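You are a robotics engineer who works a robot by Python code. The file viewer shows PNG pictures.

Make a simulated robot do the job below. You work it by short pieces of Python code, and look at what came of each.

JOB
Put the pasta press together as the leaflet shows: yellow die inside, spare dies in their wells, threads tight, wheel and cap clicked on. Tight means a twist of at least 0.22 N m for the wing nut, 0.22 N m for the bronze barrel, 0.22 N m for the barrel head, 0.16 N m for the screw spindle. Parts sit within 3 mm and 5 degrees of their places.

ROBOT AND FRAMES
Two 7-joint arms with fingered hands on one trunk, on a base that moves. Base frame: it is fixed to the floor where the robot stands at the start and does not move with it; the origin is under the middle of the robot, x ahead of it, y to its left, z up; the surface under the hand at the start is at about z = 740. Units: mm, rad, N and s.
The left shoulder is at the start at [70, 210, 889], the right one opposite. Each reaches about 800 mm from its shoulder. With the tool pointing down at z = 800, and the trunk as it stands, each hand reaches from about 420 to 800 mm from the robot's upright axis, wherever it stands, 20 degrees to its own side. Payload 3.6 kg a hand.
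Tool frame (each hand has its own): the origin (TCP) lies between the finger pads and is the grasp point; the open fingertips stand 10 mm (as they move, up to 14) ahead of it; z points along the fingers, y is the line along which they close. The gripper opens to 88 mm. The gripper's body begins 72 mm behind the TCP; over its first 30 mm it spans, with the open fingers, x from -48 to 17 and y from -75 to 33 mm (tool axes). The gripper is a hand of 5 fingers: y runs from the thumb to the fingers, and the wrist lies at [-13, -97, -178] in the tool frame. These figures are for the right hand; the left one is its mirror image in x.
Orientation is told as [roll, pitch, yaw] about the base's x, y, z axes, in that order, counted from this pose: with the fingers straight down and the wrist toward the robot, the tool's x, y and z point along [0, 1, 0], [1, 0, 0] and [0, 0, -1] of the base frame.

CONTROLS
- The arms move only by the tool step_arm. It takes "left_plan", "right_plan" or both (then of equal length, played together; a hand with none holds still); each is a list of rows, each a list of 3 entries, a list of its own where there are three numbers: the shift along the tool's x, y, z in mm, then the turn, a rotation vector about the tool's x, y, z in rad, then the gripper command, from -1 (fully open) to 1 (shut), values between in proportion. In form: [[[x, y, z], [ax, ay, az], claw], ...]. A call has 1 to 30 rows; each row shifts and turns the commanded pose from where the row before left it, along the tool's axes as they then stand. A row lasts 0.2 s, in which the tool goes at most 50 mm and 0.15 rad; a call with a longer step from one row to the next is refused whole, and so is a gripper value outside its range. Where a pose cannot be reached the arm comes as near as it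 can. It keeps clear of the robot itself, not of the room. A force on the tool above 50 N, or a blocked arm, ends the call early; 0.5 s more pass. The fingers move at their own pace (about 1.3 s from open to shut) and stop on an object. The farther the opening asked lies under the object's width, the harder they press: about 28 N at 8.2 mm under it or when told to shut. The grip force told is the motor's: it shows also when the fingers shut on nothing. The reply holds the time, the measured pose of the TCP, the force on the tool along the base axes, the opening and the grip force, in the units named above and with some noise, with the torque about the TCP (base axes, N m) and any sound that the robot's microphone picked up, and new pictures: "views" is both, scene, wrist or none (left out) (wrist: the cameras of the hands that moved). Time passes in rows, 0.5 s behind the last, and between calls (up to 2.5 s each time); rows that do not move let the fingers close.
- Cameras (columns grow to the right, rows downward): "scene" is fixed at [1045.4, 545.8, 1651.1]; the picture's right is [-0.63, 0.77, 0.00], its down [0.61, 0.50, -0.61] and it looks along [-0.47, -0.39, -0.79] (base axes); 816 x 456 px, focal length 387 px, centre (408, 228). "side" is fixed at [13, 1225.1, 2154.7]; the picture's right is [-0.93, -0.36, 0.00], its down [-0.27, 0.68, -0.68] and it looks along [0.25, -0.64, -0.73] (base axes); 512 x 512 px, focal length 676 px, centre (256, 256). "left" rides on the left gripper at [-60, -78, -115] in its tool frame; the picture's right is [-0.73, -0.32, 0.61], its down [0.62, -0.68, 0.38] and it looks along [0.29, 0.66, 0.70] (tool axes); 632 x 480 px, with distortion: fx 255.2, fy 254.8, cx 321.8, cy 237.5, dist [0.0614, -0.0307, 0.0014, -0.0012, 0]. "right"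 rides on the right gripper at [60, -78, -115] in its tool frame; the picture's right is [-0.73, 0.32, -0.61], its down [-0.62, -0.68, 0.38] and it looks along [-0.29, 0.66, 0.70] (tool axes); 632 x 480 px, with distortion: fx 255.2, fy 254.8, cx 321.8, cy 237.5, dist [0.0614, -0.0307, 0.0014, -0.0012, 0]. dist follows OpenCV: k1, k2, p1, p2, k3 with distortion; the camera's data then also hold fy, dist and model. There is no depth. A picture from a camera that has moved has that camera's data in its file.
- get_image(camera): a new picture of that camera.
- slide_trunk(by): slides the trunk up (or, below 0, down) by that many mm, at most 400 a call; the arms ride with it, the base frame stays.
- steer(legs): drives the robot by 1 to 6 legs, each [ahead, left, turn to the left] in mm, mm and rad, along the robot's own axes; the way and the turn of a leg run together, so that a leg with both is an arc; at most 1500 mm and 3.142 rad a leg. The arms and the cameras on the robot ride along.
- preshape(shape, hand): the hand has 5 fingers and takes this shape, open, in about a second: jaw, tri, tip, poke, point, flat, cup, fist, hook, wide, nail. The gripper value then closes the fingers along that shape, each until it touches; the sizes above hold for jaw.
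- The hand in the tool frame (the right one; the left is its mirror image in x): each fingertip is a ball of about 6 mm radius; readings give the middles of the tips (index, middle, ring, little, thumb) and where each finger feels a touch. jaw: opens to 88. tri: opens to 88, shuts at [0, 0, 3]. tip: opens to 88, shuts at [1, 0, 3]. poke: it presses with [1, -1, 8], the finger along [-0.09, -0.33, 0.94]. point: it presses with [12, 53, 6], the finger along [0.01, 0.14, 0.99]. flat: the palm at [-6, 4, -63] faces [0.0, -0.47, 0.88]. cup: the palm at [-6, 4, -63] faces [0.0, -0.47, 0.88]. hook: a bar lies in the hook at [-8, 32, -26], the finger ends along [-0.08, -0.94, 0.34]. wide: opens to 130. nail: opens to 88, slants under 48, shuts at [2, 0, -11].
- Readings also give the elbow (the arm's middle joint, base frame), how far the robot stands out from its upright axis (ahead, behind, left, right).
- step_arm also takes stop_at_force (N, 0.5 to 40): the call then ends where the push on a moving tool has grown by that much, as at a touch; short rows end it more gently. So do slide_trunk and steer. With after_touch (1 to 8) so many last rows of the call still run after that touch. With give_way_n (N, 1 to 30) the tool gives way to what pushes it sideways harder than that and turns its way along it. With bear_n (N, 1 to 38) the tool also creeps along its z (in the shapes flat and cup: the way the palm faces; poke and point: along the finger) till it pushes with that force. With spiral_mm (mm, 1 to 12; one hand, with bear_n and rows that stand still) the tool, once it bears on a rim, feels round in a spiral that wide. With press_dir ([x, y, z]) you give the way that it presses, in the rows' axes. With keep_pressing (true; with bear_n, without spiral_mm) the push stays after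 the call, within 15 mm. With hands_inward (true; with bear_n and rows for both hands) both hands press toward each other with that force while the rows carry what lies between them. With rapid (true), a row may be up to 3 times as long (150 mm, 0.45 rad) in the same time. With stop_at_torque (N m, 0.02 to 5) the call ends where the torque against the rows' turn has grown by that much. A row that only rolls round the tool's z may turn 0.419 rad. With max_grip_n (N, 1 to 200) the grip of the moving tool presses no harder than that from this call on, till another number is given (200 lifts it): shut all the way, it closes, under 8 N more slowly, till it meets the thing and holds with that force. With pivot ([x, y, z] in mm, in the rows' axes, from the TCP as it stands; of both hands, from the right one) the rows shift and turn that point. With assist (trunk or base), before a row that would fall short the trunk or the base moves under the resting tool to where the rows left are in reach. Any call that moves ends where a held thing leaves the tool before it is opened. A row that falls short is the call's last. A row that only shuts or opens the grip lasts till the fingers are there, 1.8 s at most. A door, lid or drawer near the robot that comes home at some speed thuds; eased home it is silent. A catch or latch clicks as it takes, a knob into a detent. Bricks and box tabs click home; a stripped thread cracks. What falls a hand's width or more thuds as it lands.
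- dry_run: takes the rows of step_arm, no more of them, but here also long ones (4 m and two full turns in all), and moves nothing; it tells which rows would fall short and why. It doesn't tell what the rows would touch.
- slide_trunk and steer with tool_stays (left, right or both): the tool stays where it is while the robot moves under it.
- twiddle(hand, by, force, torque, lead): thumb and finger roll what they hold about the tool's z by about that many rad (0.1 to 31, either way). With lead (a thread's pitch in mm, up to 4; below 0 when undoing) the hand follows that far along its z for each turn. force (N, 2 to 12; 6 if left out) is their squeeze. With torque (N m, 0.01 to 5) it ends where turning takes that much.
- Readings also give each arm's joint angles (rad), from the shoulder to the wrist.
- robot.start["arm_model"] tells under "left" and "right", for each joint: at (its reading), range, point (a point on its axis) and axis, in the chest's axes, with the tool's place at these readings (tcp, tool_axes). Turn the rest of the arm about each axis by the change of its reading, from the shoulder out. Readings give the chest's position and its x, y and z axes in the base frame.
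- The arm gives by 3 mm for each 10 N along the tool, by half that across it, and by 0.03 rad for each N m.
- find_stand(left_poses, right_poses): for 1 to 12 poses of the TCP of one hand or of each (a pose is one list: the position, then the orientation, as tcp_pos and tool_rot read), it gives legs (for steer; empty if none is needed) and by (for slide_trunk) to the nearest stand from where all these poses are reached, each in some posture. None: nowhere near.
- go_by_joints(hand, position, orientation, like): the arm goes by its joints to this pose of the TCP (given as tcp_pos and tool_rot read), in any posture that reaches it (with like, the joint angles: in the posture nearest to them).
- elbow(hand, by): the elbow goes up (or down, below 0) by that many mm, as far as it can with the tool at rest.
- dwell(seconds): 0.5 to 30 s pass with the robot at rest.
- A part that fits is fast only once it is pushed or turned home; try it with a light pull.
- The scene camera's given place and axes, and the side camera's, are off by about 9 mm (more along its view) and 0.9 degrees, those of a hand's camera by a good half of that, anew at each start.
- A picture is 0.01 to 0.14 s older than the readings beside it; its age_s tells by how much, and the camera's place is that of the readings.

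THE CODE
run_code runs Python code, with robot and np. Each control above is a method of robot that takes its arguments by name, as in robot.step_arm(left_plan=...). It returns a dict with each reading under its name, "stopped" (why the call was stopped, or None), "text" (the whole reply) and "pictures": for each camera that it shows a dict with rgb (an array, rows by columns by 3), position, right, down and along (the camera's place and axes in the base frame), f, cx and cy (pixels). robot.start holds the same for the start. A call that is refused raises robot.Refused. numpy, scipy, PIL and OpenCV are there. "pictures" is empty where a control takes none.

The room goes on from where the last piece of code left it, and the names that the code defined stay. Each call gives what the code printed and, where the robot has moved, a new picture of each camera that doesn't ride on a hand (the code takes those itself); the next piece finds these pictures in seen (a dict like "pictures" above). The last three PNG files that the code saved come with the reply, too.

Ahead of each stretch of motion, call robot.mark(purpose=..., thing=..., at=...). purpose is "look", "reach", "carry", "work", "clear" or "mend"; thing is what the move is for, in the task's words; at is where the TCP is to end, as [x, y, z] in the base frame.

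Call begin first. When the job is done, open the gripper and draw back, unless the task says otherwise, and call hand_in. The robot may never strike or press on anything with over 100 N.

Request:
begin()

```text
The code runs in /workdir/runs/start0.
t: 0.0
left_tcp_pos: [535.1, 189.9, 1025.8]
left_tool_rot: [0.0, 0.001, 0.0]
left_wrist_force: [-0.6, -0.4, 1.1]
left_ft_torque: [0.02, 0.0, 0.02]
left_gripper_width: 87.8
left_grasp_force: 0.0
left_shape: jaw
left_fingertips: [[-5.2, 49.8, 2.4], [8.8, 49.5, 3.0], [22.9, 50.2, -0.1], [35.8, 47.6, -16.3], [-0.4, -49.5, 0.9]]
left_joint angles: [2.534, 0.656, -1.962, 1.464, 1.843, -1.412, 0.738]
left_elbow: [227.9, 375.7, 1097.6]
right_tcp_pos: [523.6, -221.4, 1022.9]
right_tool_rot: [0.0, 0.002, 0.0]
right_wrist_force: [-1.1, -0.3, 0.0]
right_ft_torque: [-0.03, -0.04, -0.04]
right_gripper_width: 87.7
right_grasp_force: 0.0
right_shape: jaw
right_fingertips: [[4.6, 48.6, 2.6], [-9.1, 50.6, 3.1], [-23.5, 49.4, -0.4], [-35.2, 48.6, -15.9], [0.1, -50.0, 1.6]]
right_joint angles: [2.578, 0.745, -1.997, 1.525, -1.299, 1.412, -2.44]
right_elbow: [209.8, -399.1, 1090.4]
trunk travel left (down, up): [-425.0, 515.0]
robot x, y, heading: [-1.2, 0.0, -0.004]
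stands out: [600.0, 267.0, 452.0, 475.0]
chest position: [2.7, 0.3, 889.3]
chest axes: [[1.0, 0.0, -0.0025], [0.0, 1.0, 0.0001], [0.0025, -0.0001, 1.0]]
at 0 s; pictures: scene, side
```

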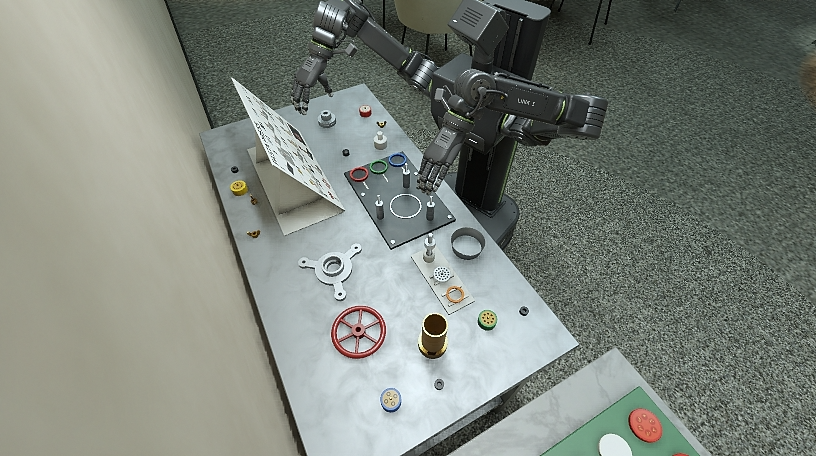

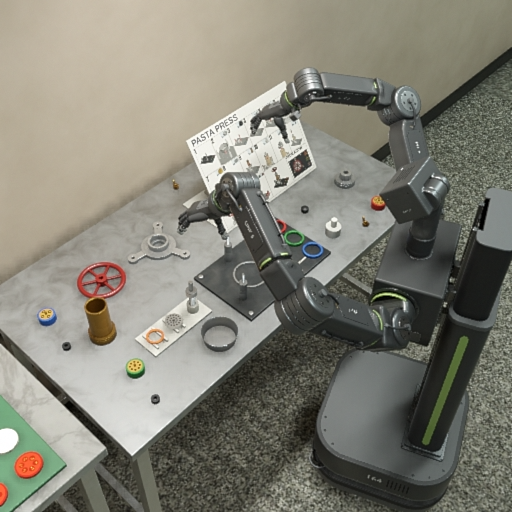

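```python
from PIL import Image
import cv2, json
print(robot.start.keys())
print(robot.start['arm_model'])
P={}
for c in ['scene','side','left','right']:
    r=robot.get_image(camera=c)
    p=r['pictures'][c]; P[c]=p
    print(c,{k:v for k,v in p.items() if k!='rgb'})
def save(p,name,scale=1,box=None):
    im=Image.fromarray(np.asarray(p['rgb'] if isinstance(p,dict) else p).astype(np.uint8))
    if box: im=im.crop(box)
    if scale!=1: im=im.resize((int(im.width*scale),int(im.height*scale)),Image.LANCZOS)
    im.save(name)
save(P['left'],'l.png',2);save(P['right'],'r.png',2);save(P['scene'],'s.png',3,(180,60,600,456))
```

```text
dict_keys(['stopped', 'text', 't', 'left_tcp_pos', 'left_tool_rot', 'left_wrist_force', 'left_ft_torque', 'left_gripper_width', 'left_grasp_force', 'left_shape', 'left_fingertips', 'left_joint angles', 'left_elbow', 'right_tcp_pos', 'right_tool_rot', 'right_wrist_force', 'right_ft_torque', 'right_gripper_width', 'right_grasp_force', 'right_shape', 'right_fingertips', 'right_joint angles', 'right_elbow', 'trunk travel left (down, up)', 'robot x, y, heading', 'stands out', 'chest position', 'chest axes', 'pictures', 'arm_model'])
{'left': {'at': [2.53439, 0.65624, -1.96123, 1.46451, 1.8422, -1.41162, 0.73793], 'range': [[-1.15192, 2.96706], [-0.40143, 2.56563], [-2.56563, 2.56563], [0.03491, 2.51327], [-2.86234, 2.86234], [-1.41372, 1.41372], [-3.00197, 3.00197]], 'point': [[67.7, 142.5, 0.3], [67.7, 210.4, 0.3], [109.2, 266.6, 60.3], [224.3, 376.3, 207.5], [298.6, 334.3, 255.0], [432.9, 202.9, 317.5], [466.2, 202.9, 273.7]], 'axis': [[0.0, -1.0, 0.0001], [-0.8227, 0.0001, 0.5684], [-0.4504, -0.6102, -0.6518], [0.6288, 0.3015, -0.7167], [-0.6781, 0.6637, -0.3157], [-0.5352, -0.7403, -0.4068], [-0.6049, -0.0004, 0.7963]], 'slides': [False, False,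 False, False, False, False, False], 'tcp': [530.5, 190.4, 140.0], 'tool_axes': [[-0.0007, 1.0, -0.0001], [1.0, 0.0007, 0.0038], [0.0038, -0.0001, -1.0]]}, 'right': {'at': [2.57803, 0.74508, -1.99753, 1.52612, -1.29765, 1.41162, -2.43927], 'range': [[-1.15192, 2.96706], [-0.40143, 2.56563], [-2.56563, 2.56563], [0.03491, 2.51327], [-2.86234, 2.86234], [-1.41372, 1.41372], [-3.00197, 3.00197]], 'point': [[67.7, -142.2, 0.3], [67.7, -210.2, 0.3], [103.7, -272.6, 57.6], [207.5, -398.7, 200.1], [282.8, -359.8, 248.5], [420.6, -233.4, 313.8], [453.8, -233.4, 270.0]], 'axis': [[0.0, -1.0, 0.0001], [0.8467, -0.0001, -0.5321], [0.3911, -0.678, 0.6224], [-0.6214, 0.3043, 0.722], [0.6956, 0.6382, 0.3298], [-0.5147, 0.763, -0.391], [0.6051, 0.0002, -0.7962]], 'slides': [False, False, False, False, False, False, False], 'tcp': [518.2, -220.8, 136.4], 'tool_axes': [[-0.0006, 1.0, -0.0002], [1.0, 0.0006, 0.0041], [0.0041, -0.0002, -1.0]]}}
scene {'position': array([1045.4,  545.8, 1651.1]), 'right': array([-0.6329,  0.7742,  0.    ]), 'down': array([ 0.6119,  0.5002, -0.6127]), 'along': array([-0.4744, -0.3878, -0.7903]), 'f': 387.3, 'cx': 408.0, 'cy': 228.0, 'age_s': 0.105}
side {'position': array([  13. , 1225.1, 2154.7]), 'right': array([-0.9313, -0.3642,  0.    ]), 'down': array([-0.2663,  0.6808, -0.6824]), 'along': array([ 0.2485, -0.6355, -0.731 ]), 'f': 676.5, 'cx': 256.0, 'cy': 256.0, 'age_s': 0.089}
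left {'position': array([ 458.5,  130.9, 1141.8]), 'right': array([-0.3235, -0.7259, -0.6069]), 'down': array([-0.6813,  0.6238, -0.3829]), 'along': array([ 0.6566,  0.2897, -0.6964]), 'f': 255.2, 'cx': 321.8, 'cy': 237.5, 'fy': 254.8, 'dist': array([ 0.0614, -0.0307,  0.0014, -0.0012,  0.    ]), 'model': 'radial', 'age_s': 0.075}
right {'position': array([ 445.9, -160.6, 1137.2]), 'right': array([ 0.3242, -0.7253,  0.6074]), 'down': array([-0.68  , -0.625 , -0.3834]), 'along': array([ 0.6577, -0.2887, -0.6958]), 'f': 255.2, 'cx': 321.8, 'cy': 237.5, 'fy': 254.8, 'dist': array([ 0.0614, -0.0307,  0.0014, -0.0012,  0.    ]), 'model': 'radial', 'age_s': 0.099}
at 0 s; pictures: l.png, r.png, s.png
```

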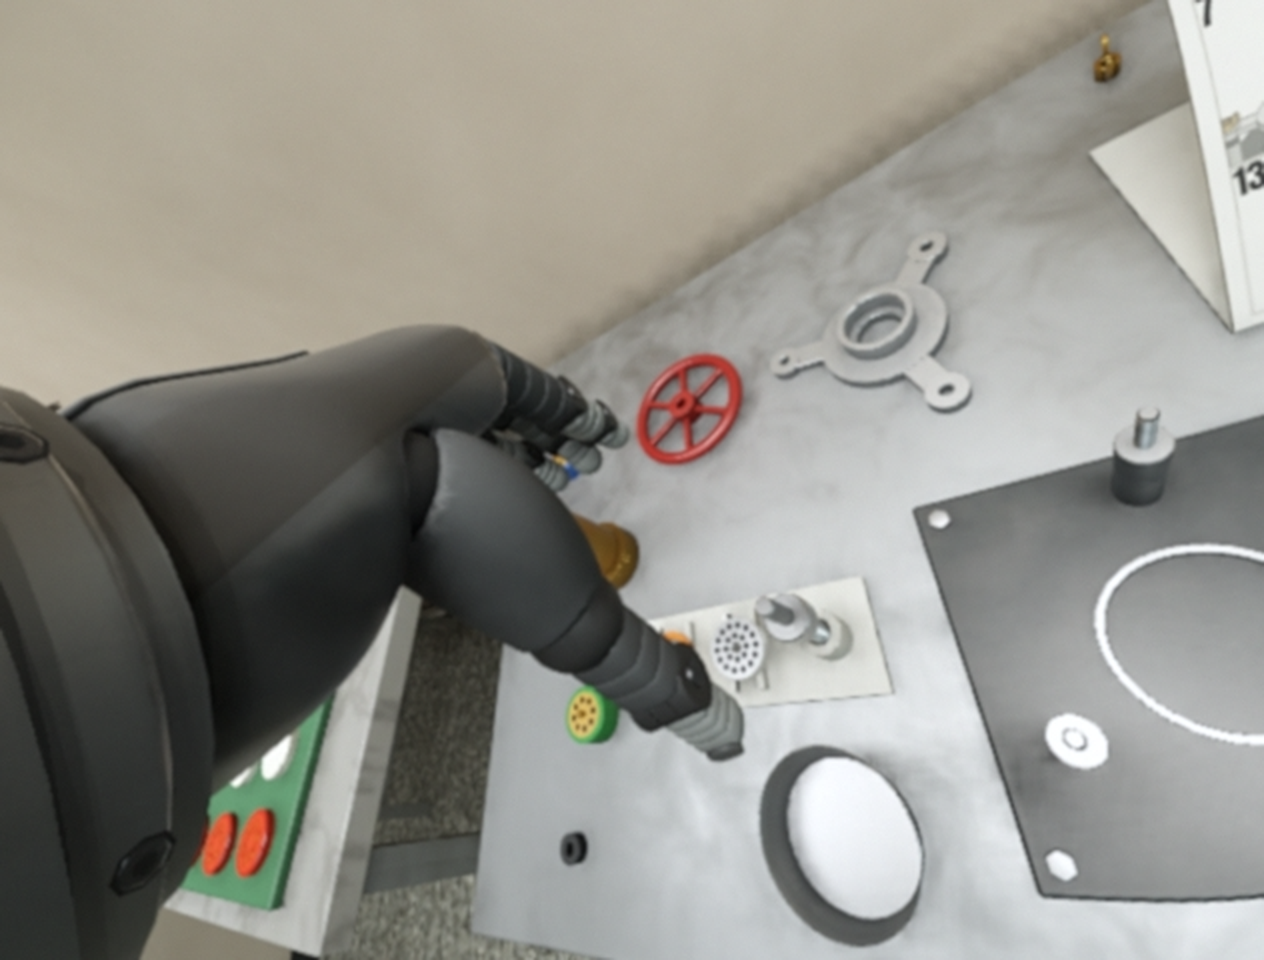

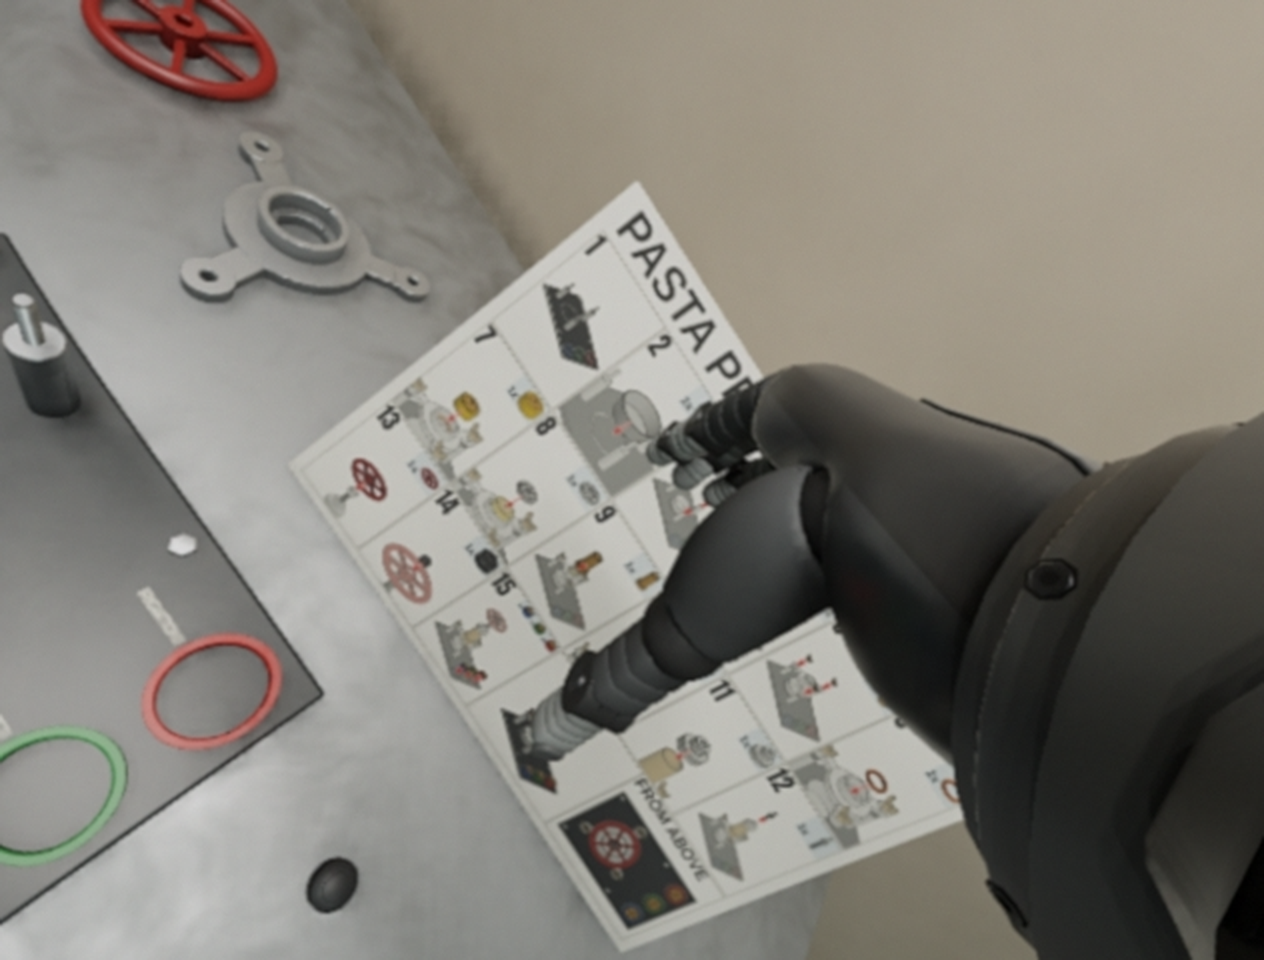

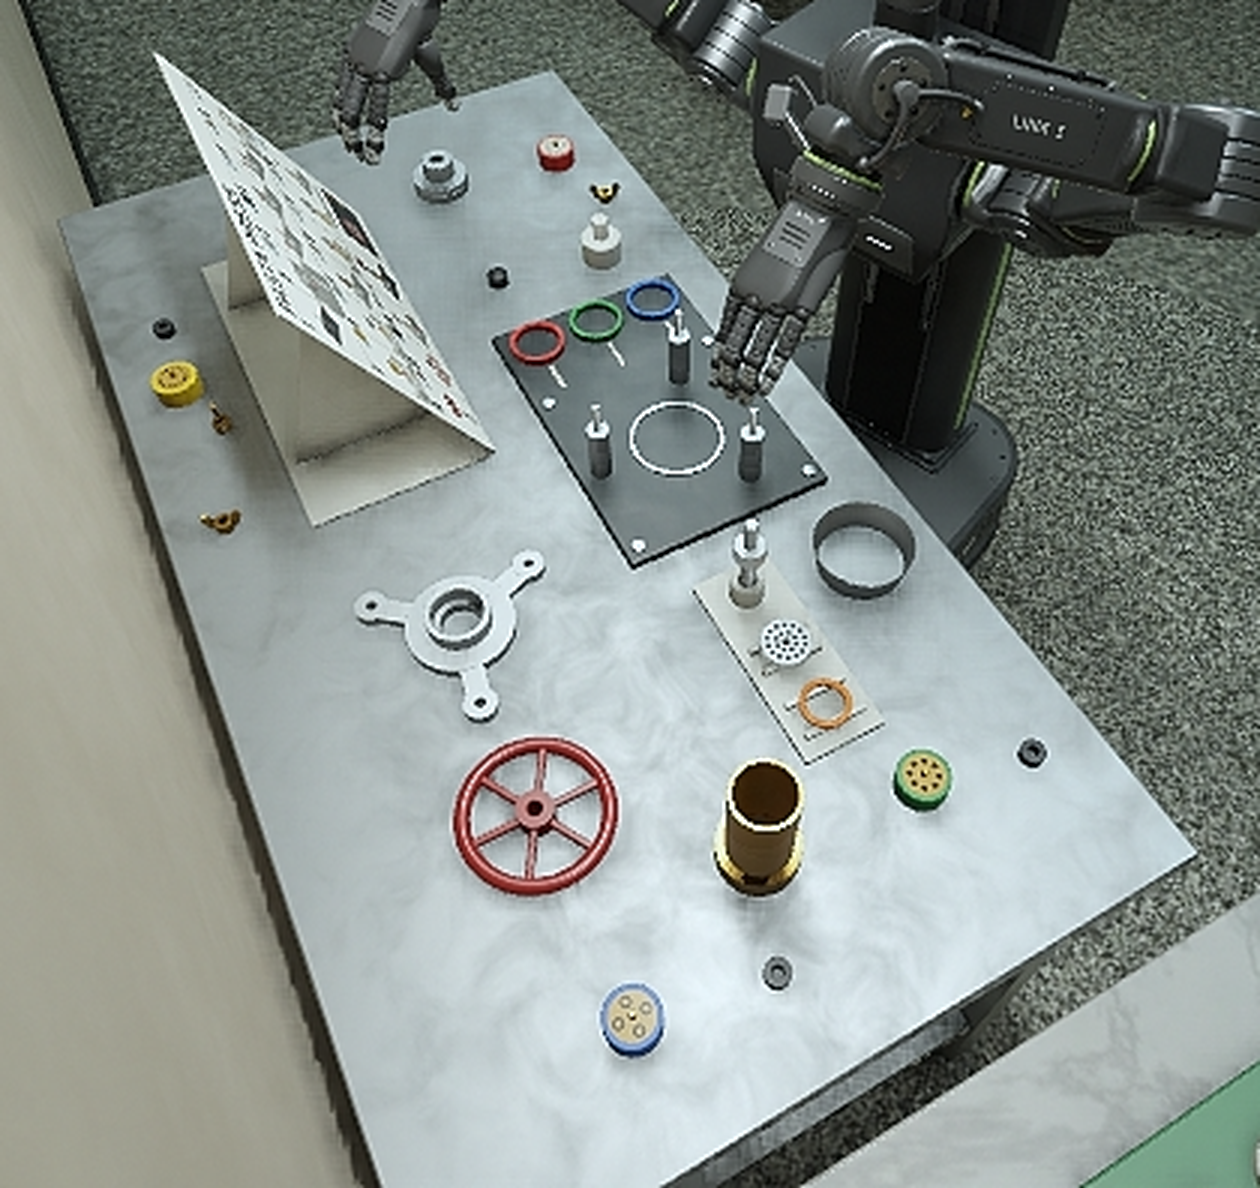

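```python
def avg(cam,n=6):
    ps=[robot.get_image(camera=cam)['pictures'][cam] for i in range(n)]
    p=dict(ps[-1]); p['rgb']=np.mean([q['rgb'].astype(float) for q in ps],0).round().astype(np.uint8)
    return p
for c in P: P[c]=avg(c)
P0=dict(P)
save(P['side'],'side.png',3,(0,60,420,460))
save(P['side'],'side2.png',8,(180,70,330,220))
im=Image.fromarray(P['right']['rgb']).crop((130,80,500,480)); im=im.resize((im.width*4,im.height*4),Image.BICUBIC).rotate(58,expand=True,resample=Image.BICUBIC); im.save('r.png')
print(robot.get_image(camera='side')['text'])
```

```text
taken
at 0 s; pictures: side.png, side2.png
```

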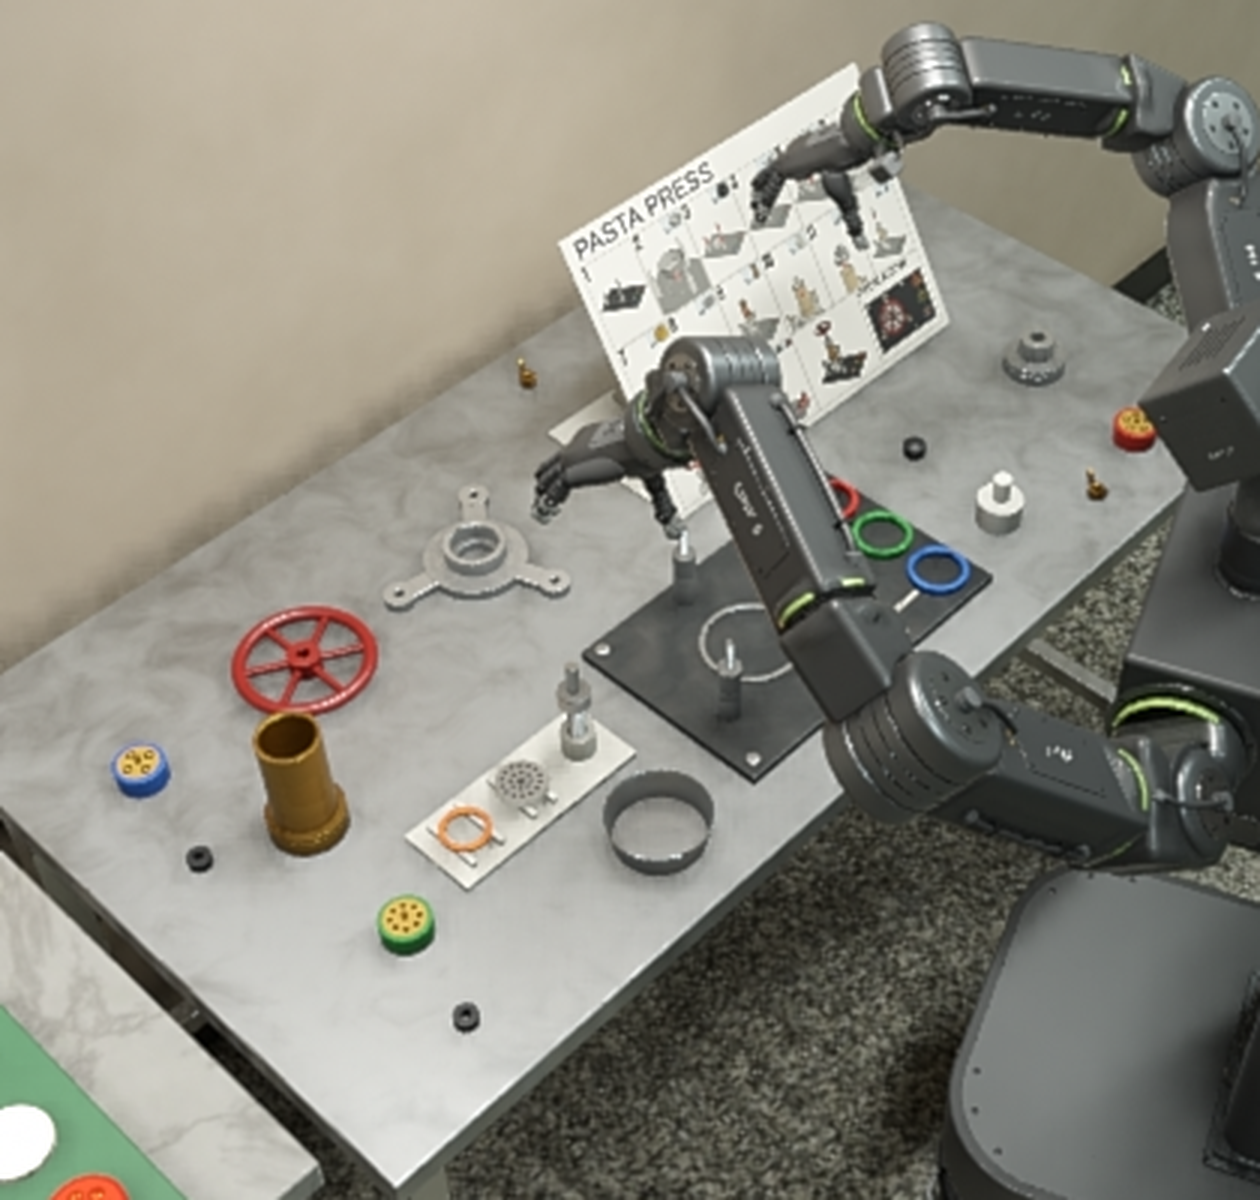

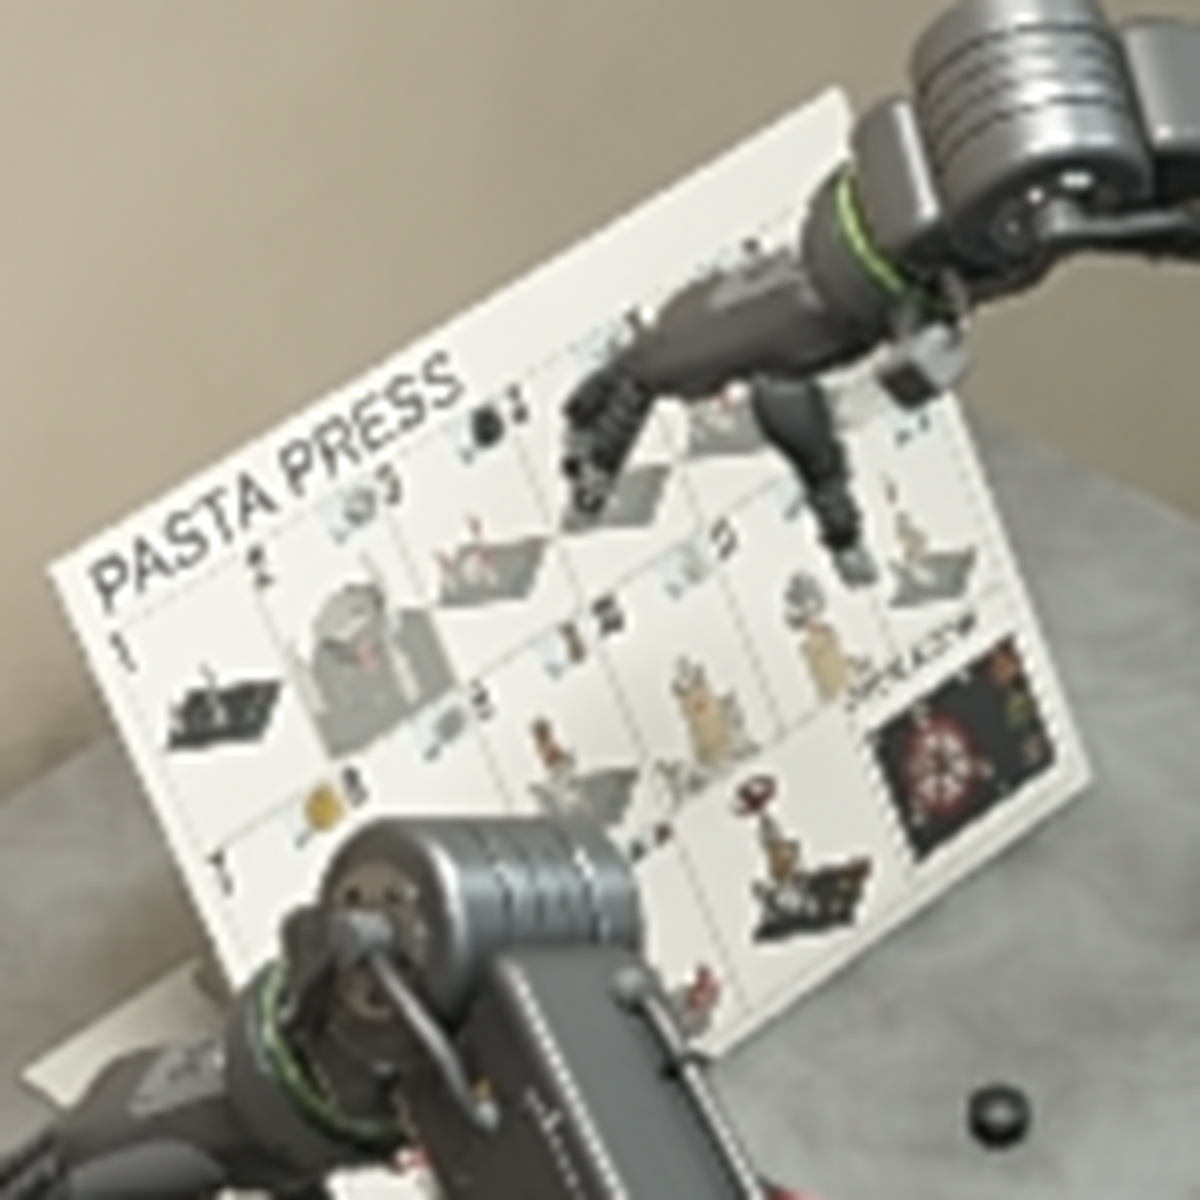

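View /workdir/runs/start0/r.png

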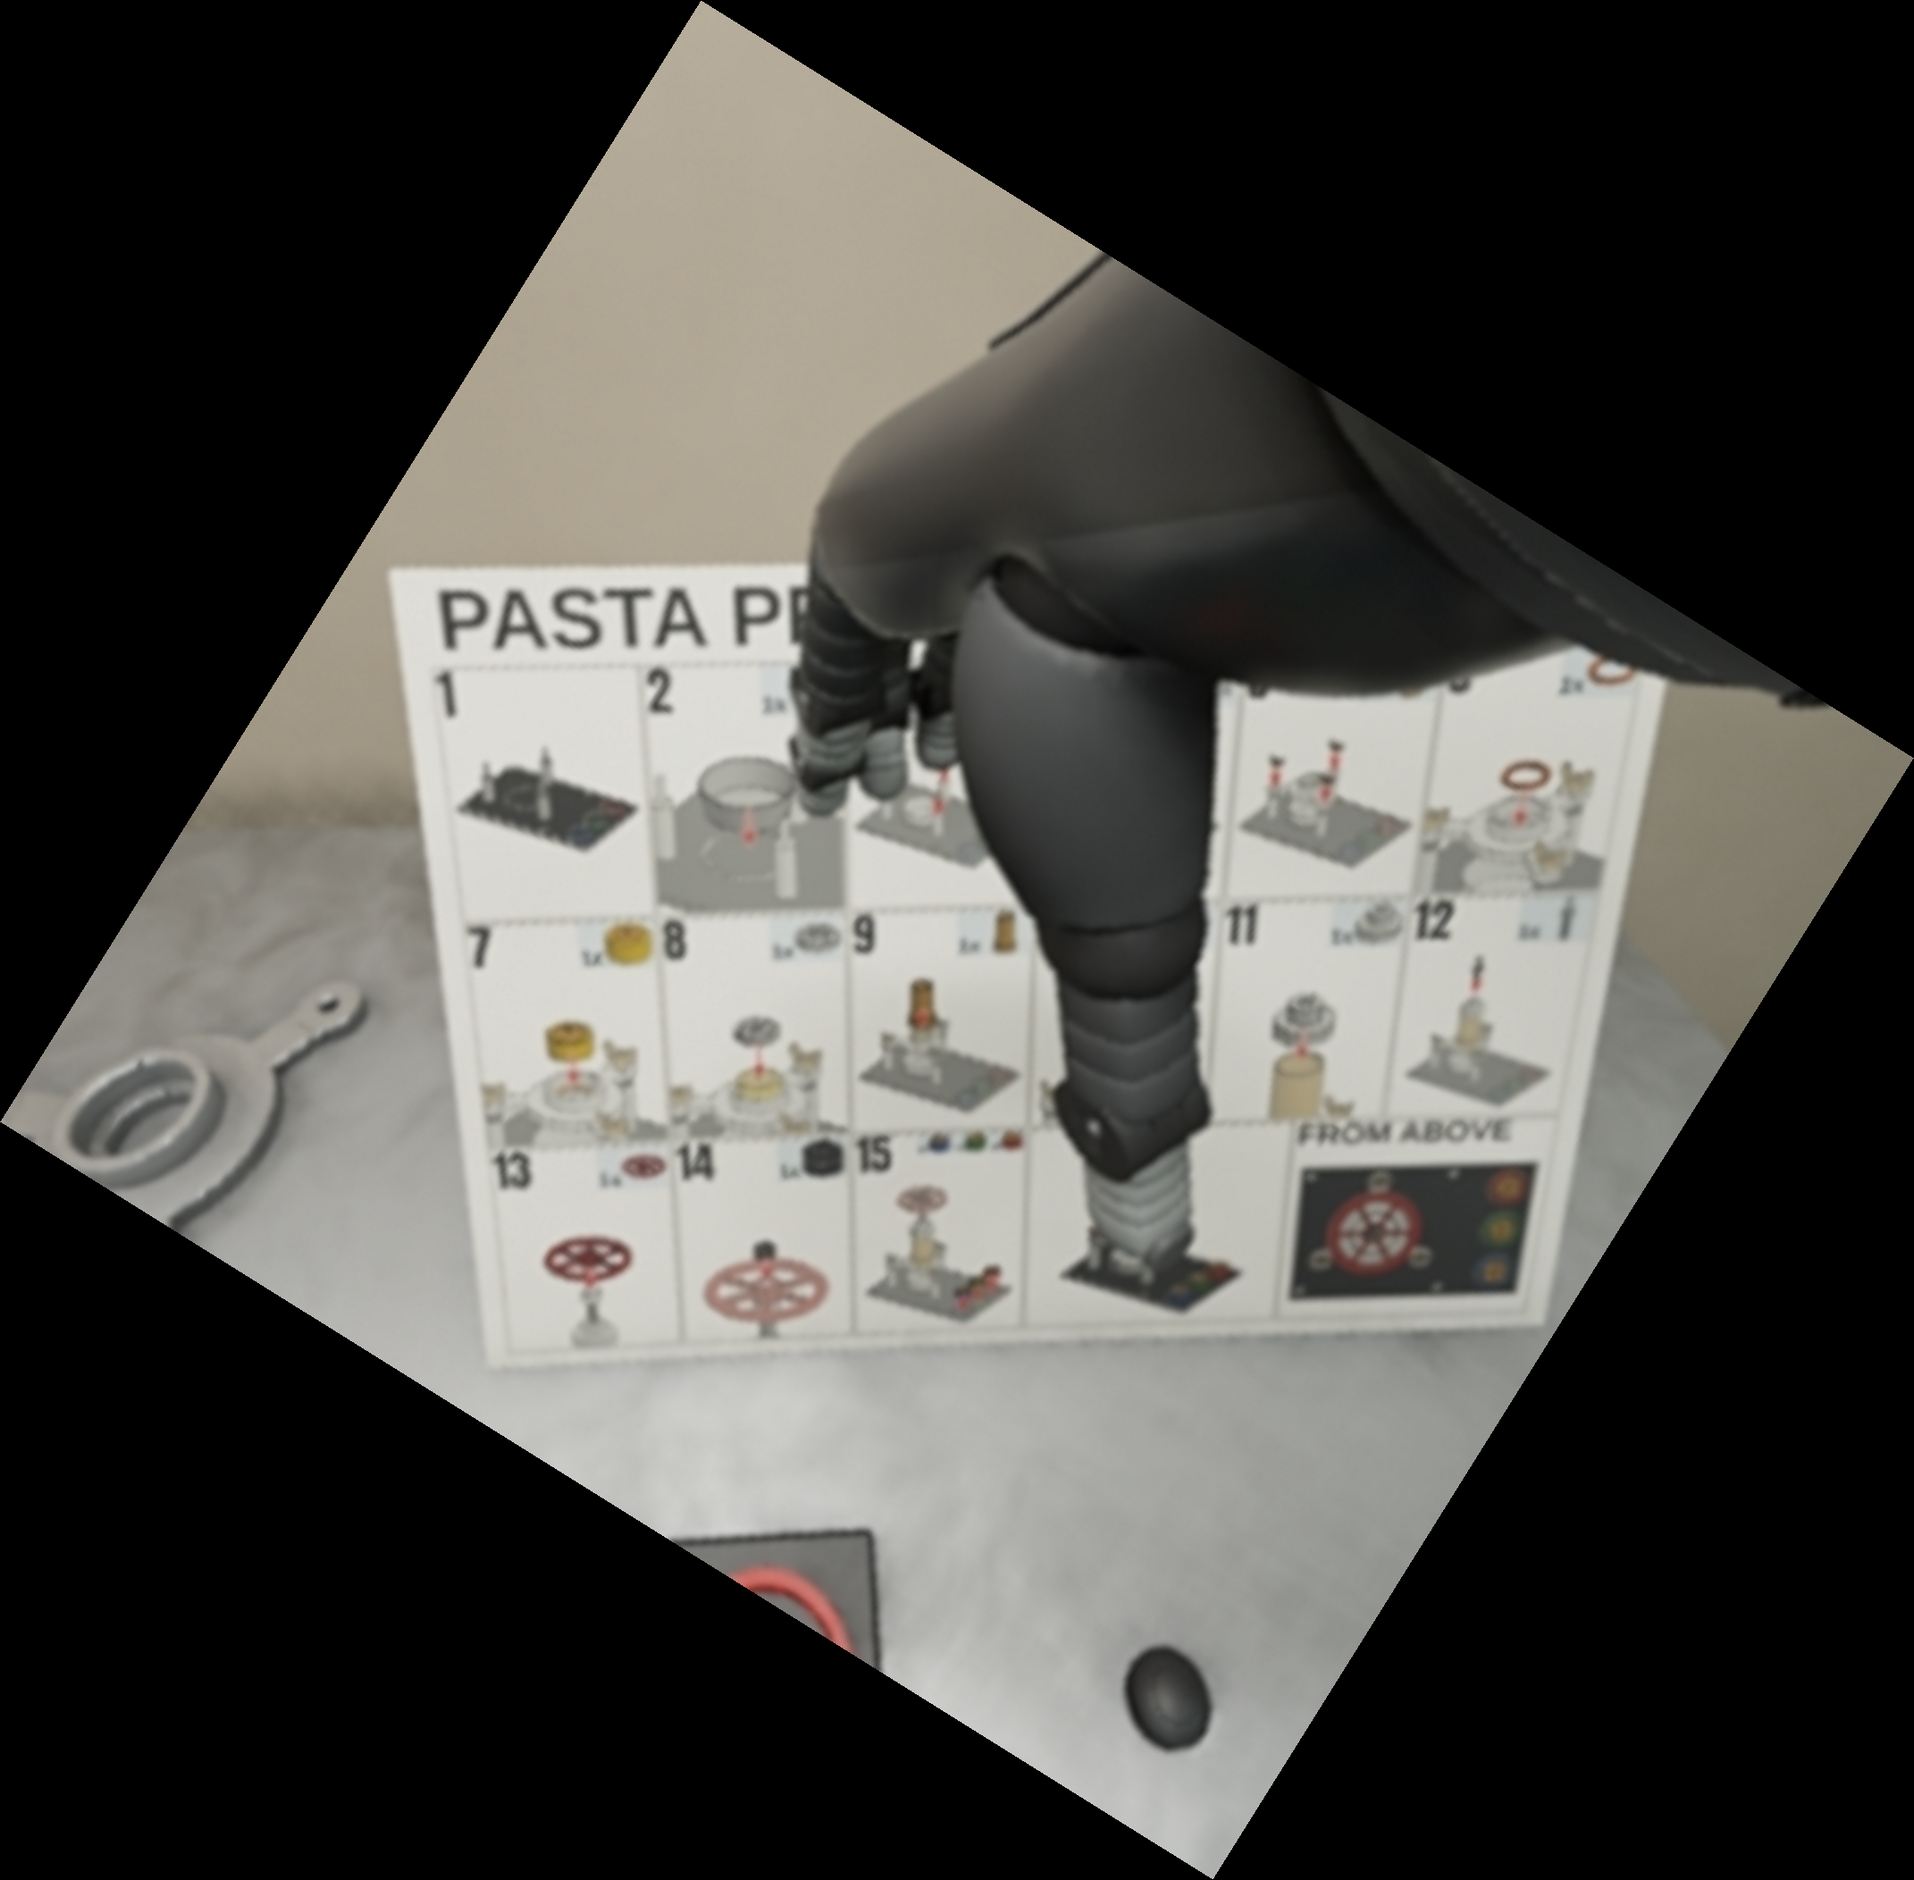

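```python
from scipy.spatial.transform import Rotation as Rot
from scipy.optimize import least_squares
from PIL import ImageDraw
np.set_printoptions(precision=2,suppress=True,linewidth=160)
def Kd(p):
    K=np.array([[p['f'],0,p['cx']],[0,p.get('fy',p['f']),p['cy']],[0,0,1.]])
    return K,np.array(p.get('dist',np.zeros(5)),float)
def camR(p):
    R=np.array([p['right'],p['down'],p['along']],float).T
    u,s,vt=np.linalg.svd(R); return u@vt
def proj(p,X):
    X=np.atleast_2d(np.array(X,float)); K,d=Kd(p)
    Xc=(X-p['position'])@camR(p)
    x=Xc[:,0]/Xc[:,2]; y=Xc[:,1]/Xc[:,2]; r2=x*x+y*y
    k=1+d[0]*r2+d[1]*r2*r2
    xd=x*k+2*d[2]*x*y+d[3]*(r2+2*x*x); yd=y*k+d[2]*(r2+2*y*y)+2*d[3]*x*y
    return np.stack([K[0,0]*xd+K[0,2],K[1,1]*yd+K[1,2]],1)
def ray(p,uv):
    K,d=Kd(p)
    n=cv2.undistortPointsIter(np.array(uv,float).reshape(-1,1,2),K,d,None,None,(3,50,1e-9)).reshape(-1,2)
    v=np.c_[n,np.ones(len(n))]@camR(p).T
    return v/np.linalg.norm(v,axis=1)[:,None]
def onz(p,uv,z):
    v=ray(p,uv); t=(z-p['position'][2])/v[:,2]
    return (p['position']+v*t[:,None]).squeeze()
def tri(obs):
    A=np.zeros((3,3));b=np.zeros(3)
    for p,uv in obs:
        v=ray(p,uv)[0]; M=np.eye(3)-np.outer(v,v); A+=M; b+=M@p['position']
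    X=np.linalg.solve(A,b)
    return X,[ (proj(p,X)[0]-uv).round(1) for p,uv in obs]
def crop(p,box,s,name=None,grid=10,pts=None,gamma=1):
    a=np.asarray(p['rgb']).astype(np.uint8)
    if gamma!=1: a=(255*(a/255.)**gamma).astype(np.uint8)
    im=Image.fromarray(a).crop(box); im=im.resize((im.width*s,im.height*s),Image.BICUBIC)
    d=ImageDraw.Draw(im)
    if grid:
        for u in range(-(-box[0]//grid)*grid,box[2],grid):
            x=(u-box[0]+.5)*s; d.line([x,0,x,6],fill=(255,255,0)); d.text((x+1,6),str(u),fill=(255,255,0))
        for v in range(-(-box[1]//grid)*grid,box[3],grid):
            y=(v-box[1]+.5)*s; d.line([0,y,6,y],fill=(255,255,0)); d.text((7,y-5),str(v),fill=(255,255,0))
    if pts is not None:
        for u,v in pts:
            x=(u-box[0]+.5)*s;y=(v-box[1]+.5)*s; d.ellipse([x-1,y-1,x+1,y+1],fill=(255,0,255))
    if name: im.save(name)
    return im
def topview(p,x0,x1,y0,y1,z,s=2,name=None,grid=20,gamma=1):
    # picture: up = +x, left = +y
    xs=x1-(np.arange(int((x1-x0)*s))+.5)/s; ys=y1-(np.arange(int((y1-y0)*s))+.5)/s
    Y,X=np.meshgrid(ys,xs)
    uv=proj(p,np.stack([X.ravel(),Y.ravel(),np.full(X.size,z)],1)).astype(np.float32).reshape(X.shape+(2,))
    a=cv2.remap(np.asarray(p['rgb']).astype(np.uint8),uv[...,0],uv[...,1],cv2.INTER_CUBIC)
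    if gamma!=1: a=(255*(a/255.)**gamma).astype(np.uint8)
    im=Image.fromarray(a); d=ImageDraw.Draw(im)
    if grid:
        for x in range(-(-int(x0)//grid)*grid,int(x1),grid):
            d.text((0,(x1-x)*s-5),str(x),fill=(255,255,0))
            for y in range(-(-int(y0)//grid)*grid,int(y1),grid):
                u=(y1-y)*s;v=(x1-x)*s; d.ellipse([u-1,v-1,u+1,v+1],fill=(255,0,255))
        for y in range(-(-int(y0)//grid)*grid,int(y1),grid): d.text(((y1-y)*s-8,0),str(y),fill=(255,255,0))
    if name: im.save(name)
    return im
topview(P['scene'],250,1000,-650,700,740,1,'a.png',50)
topview(P['side'],250,1000,-650,700,740,1,'b.png',50)
```

```text
at 0 s; pictures: a.png, b.png
```

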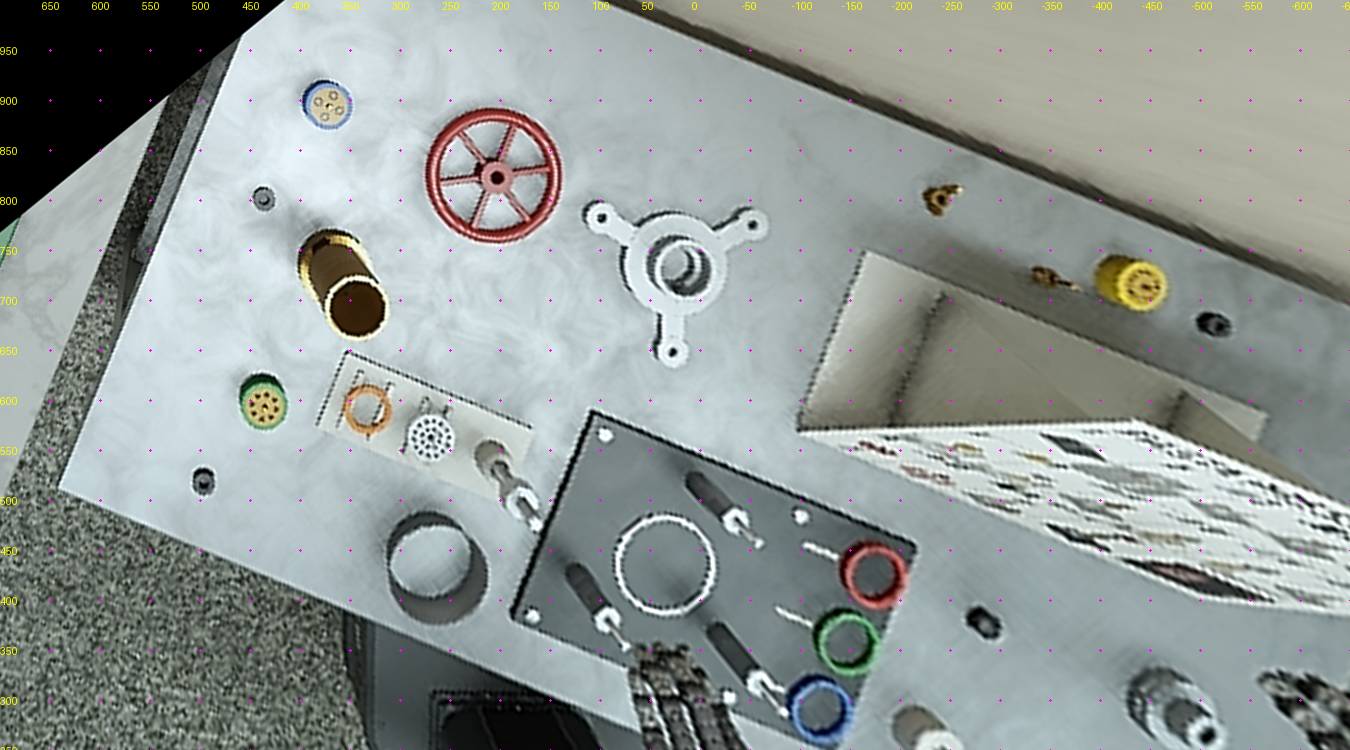

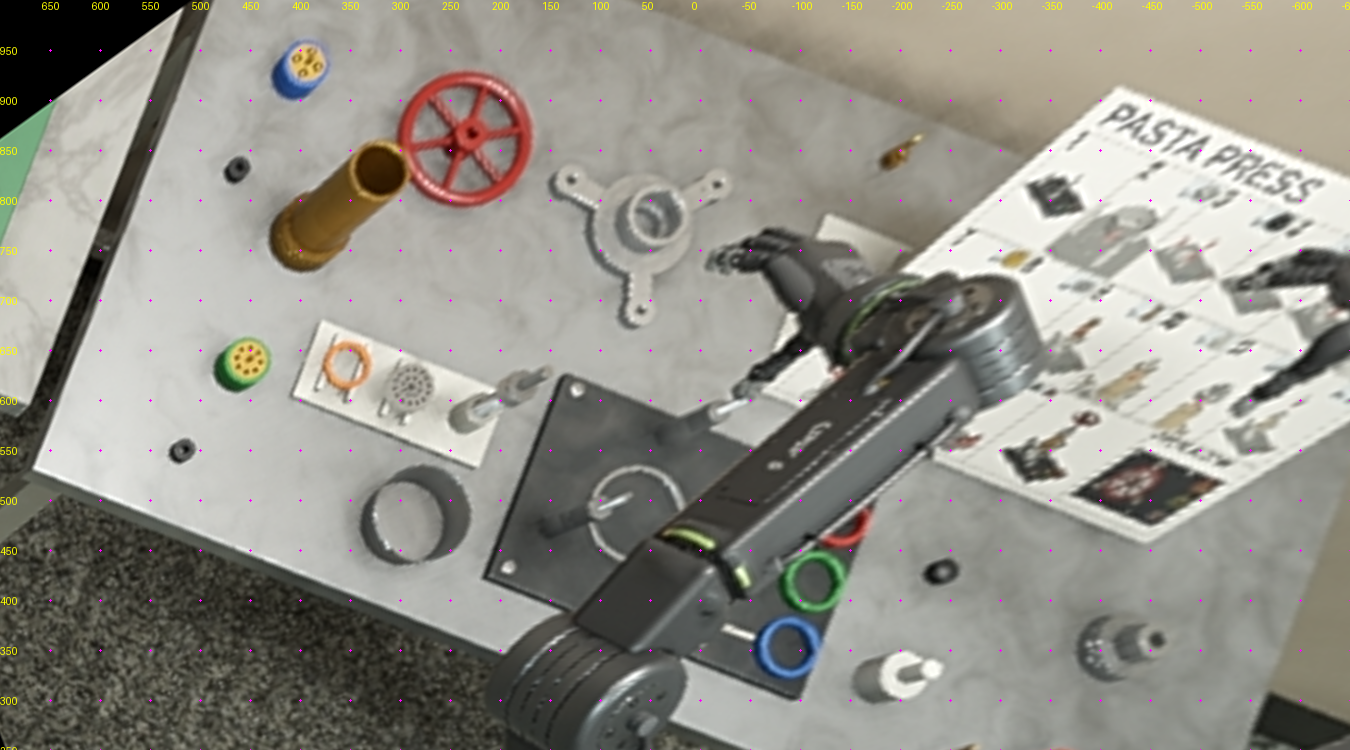

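```python
crop(P['scene'],(290,140,490,320),6,'a.png')
crop(P['side'],(120,190,340,360),6,'b.png')
crop(P['left'],(312,100,632,480),3,'c.png',20)
```

```text
at 0 s; pictures: a.png, b.png, c.png
```

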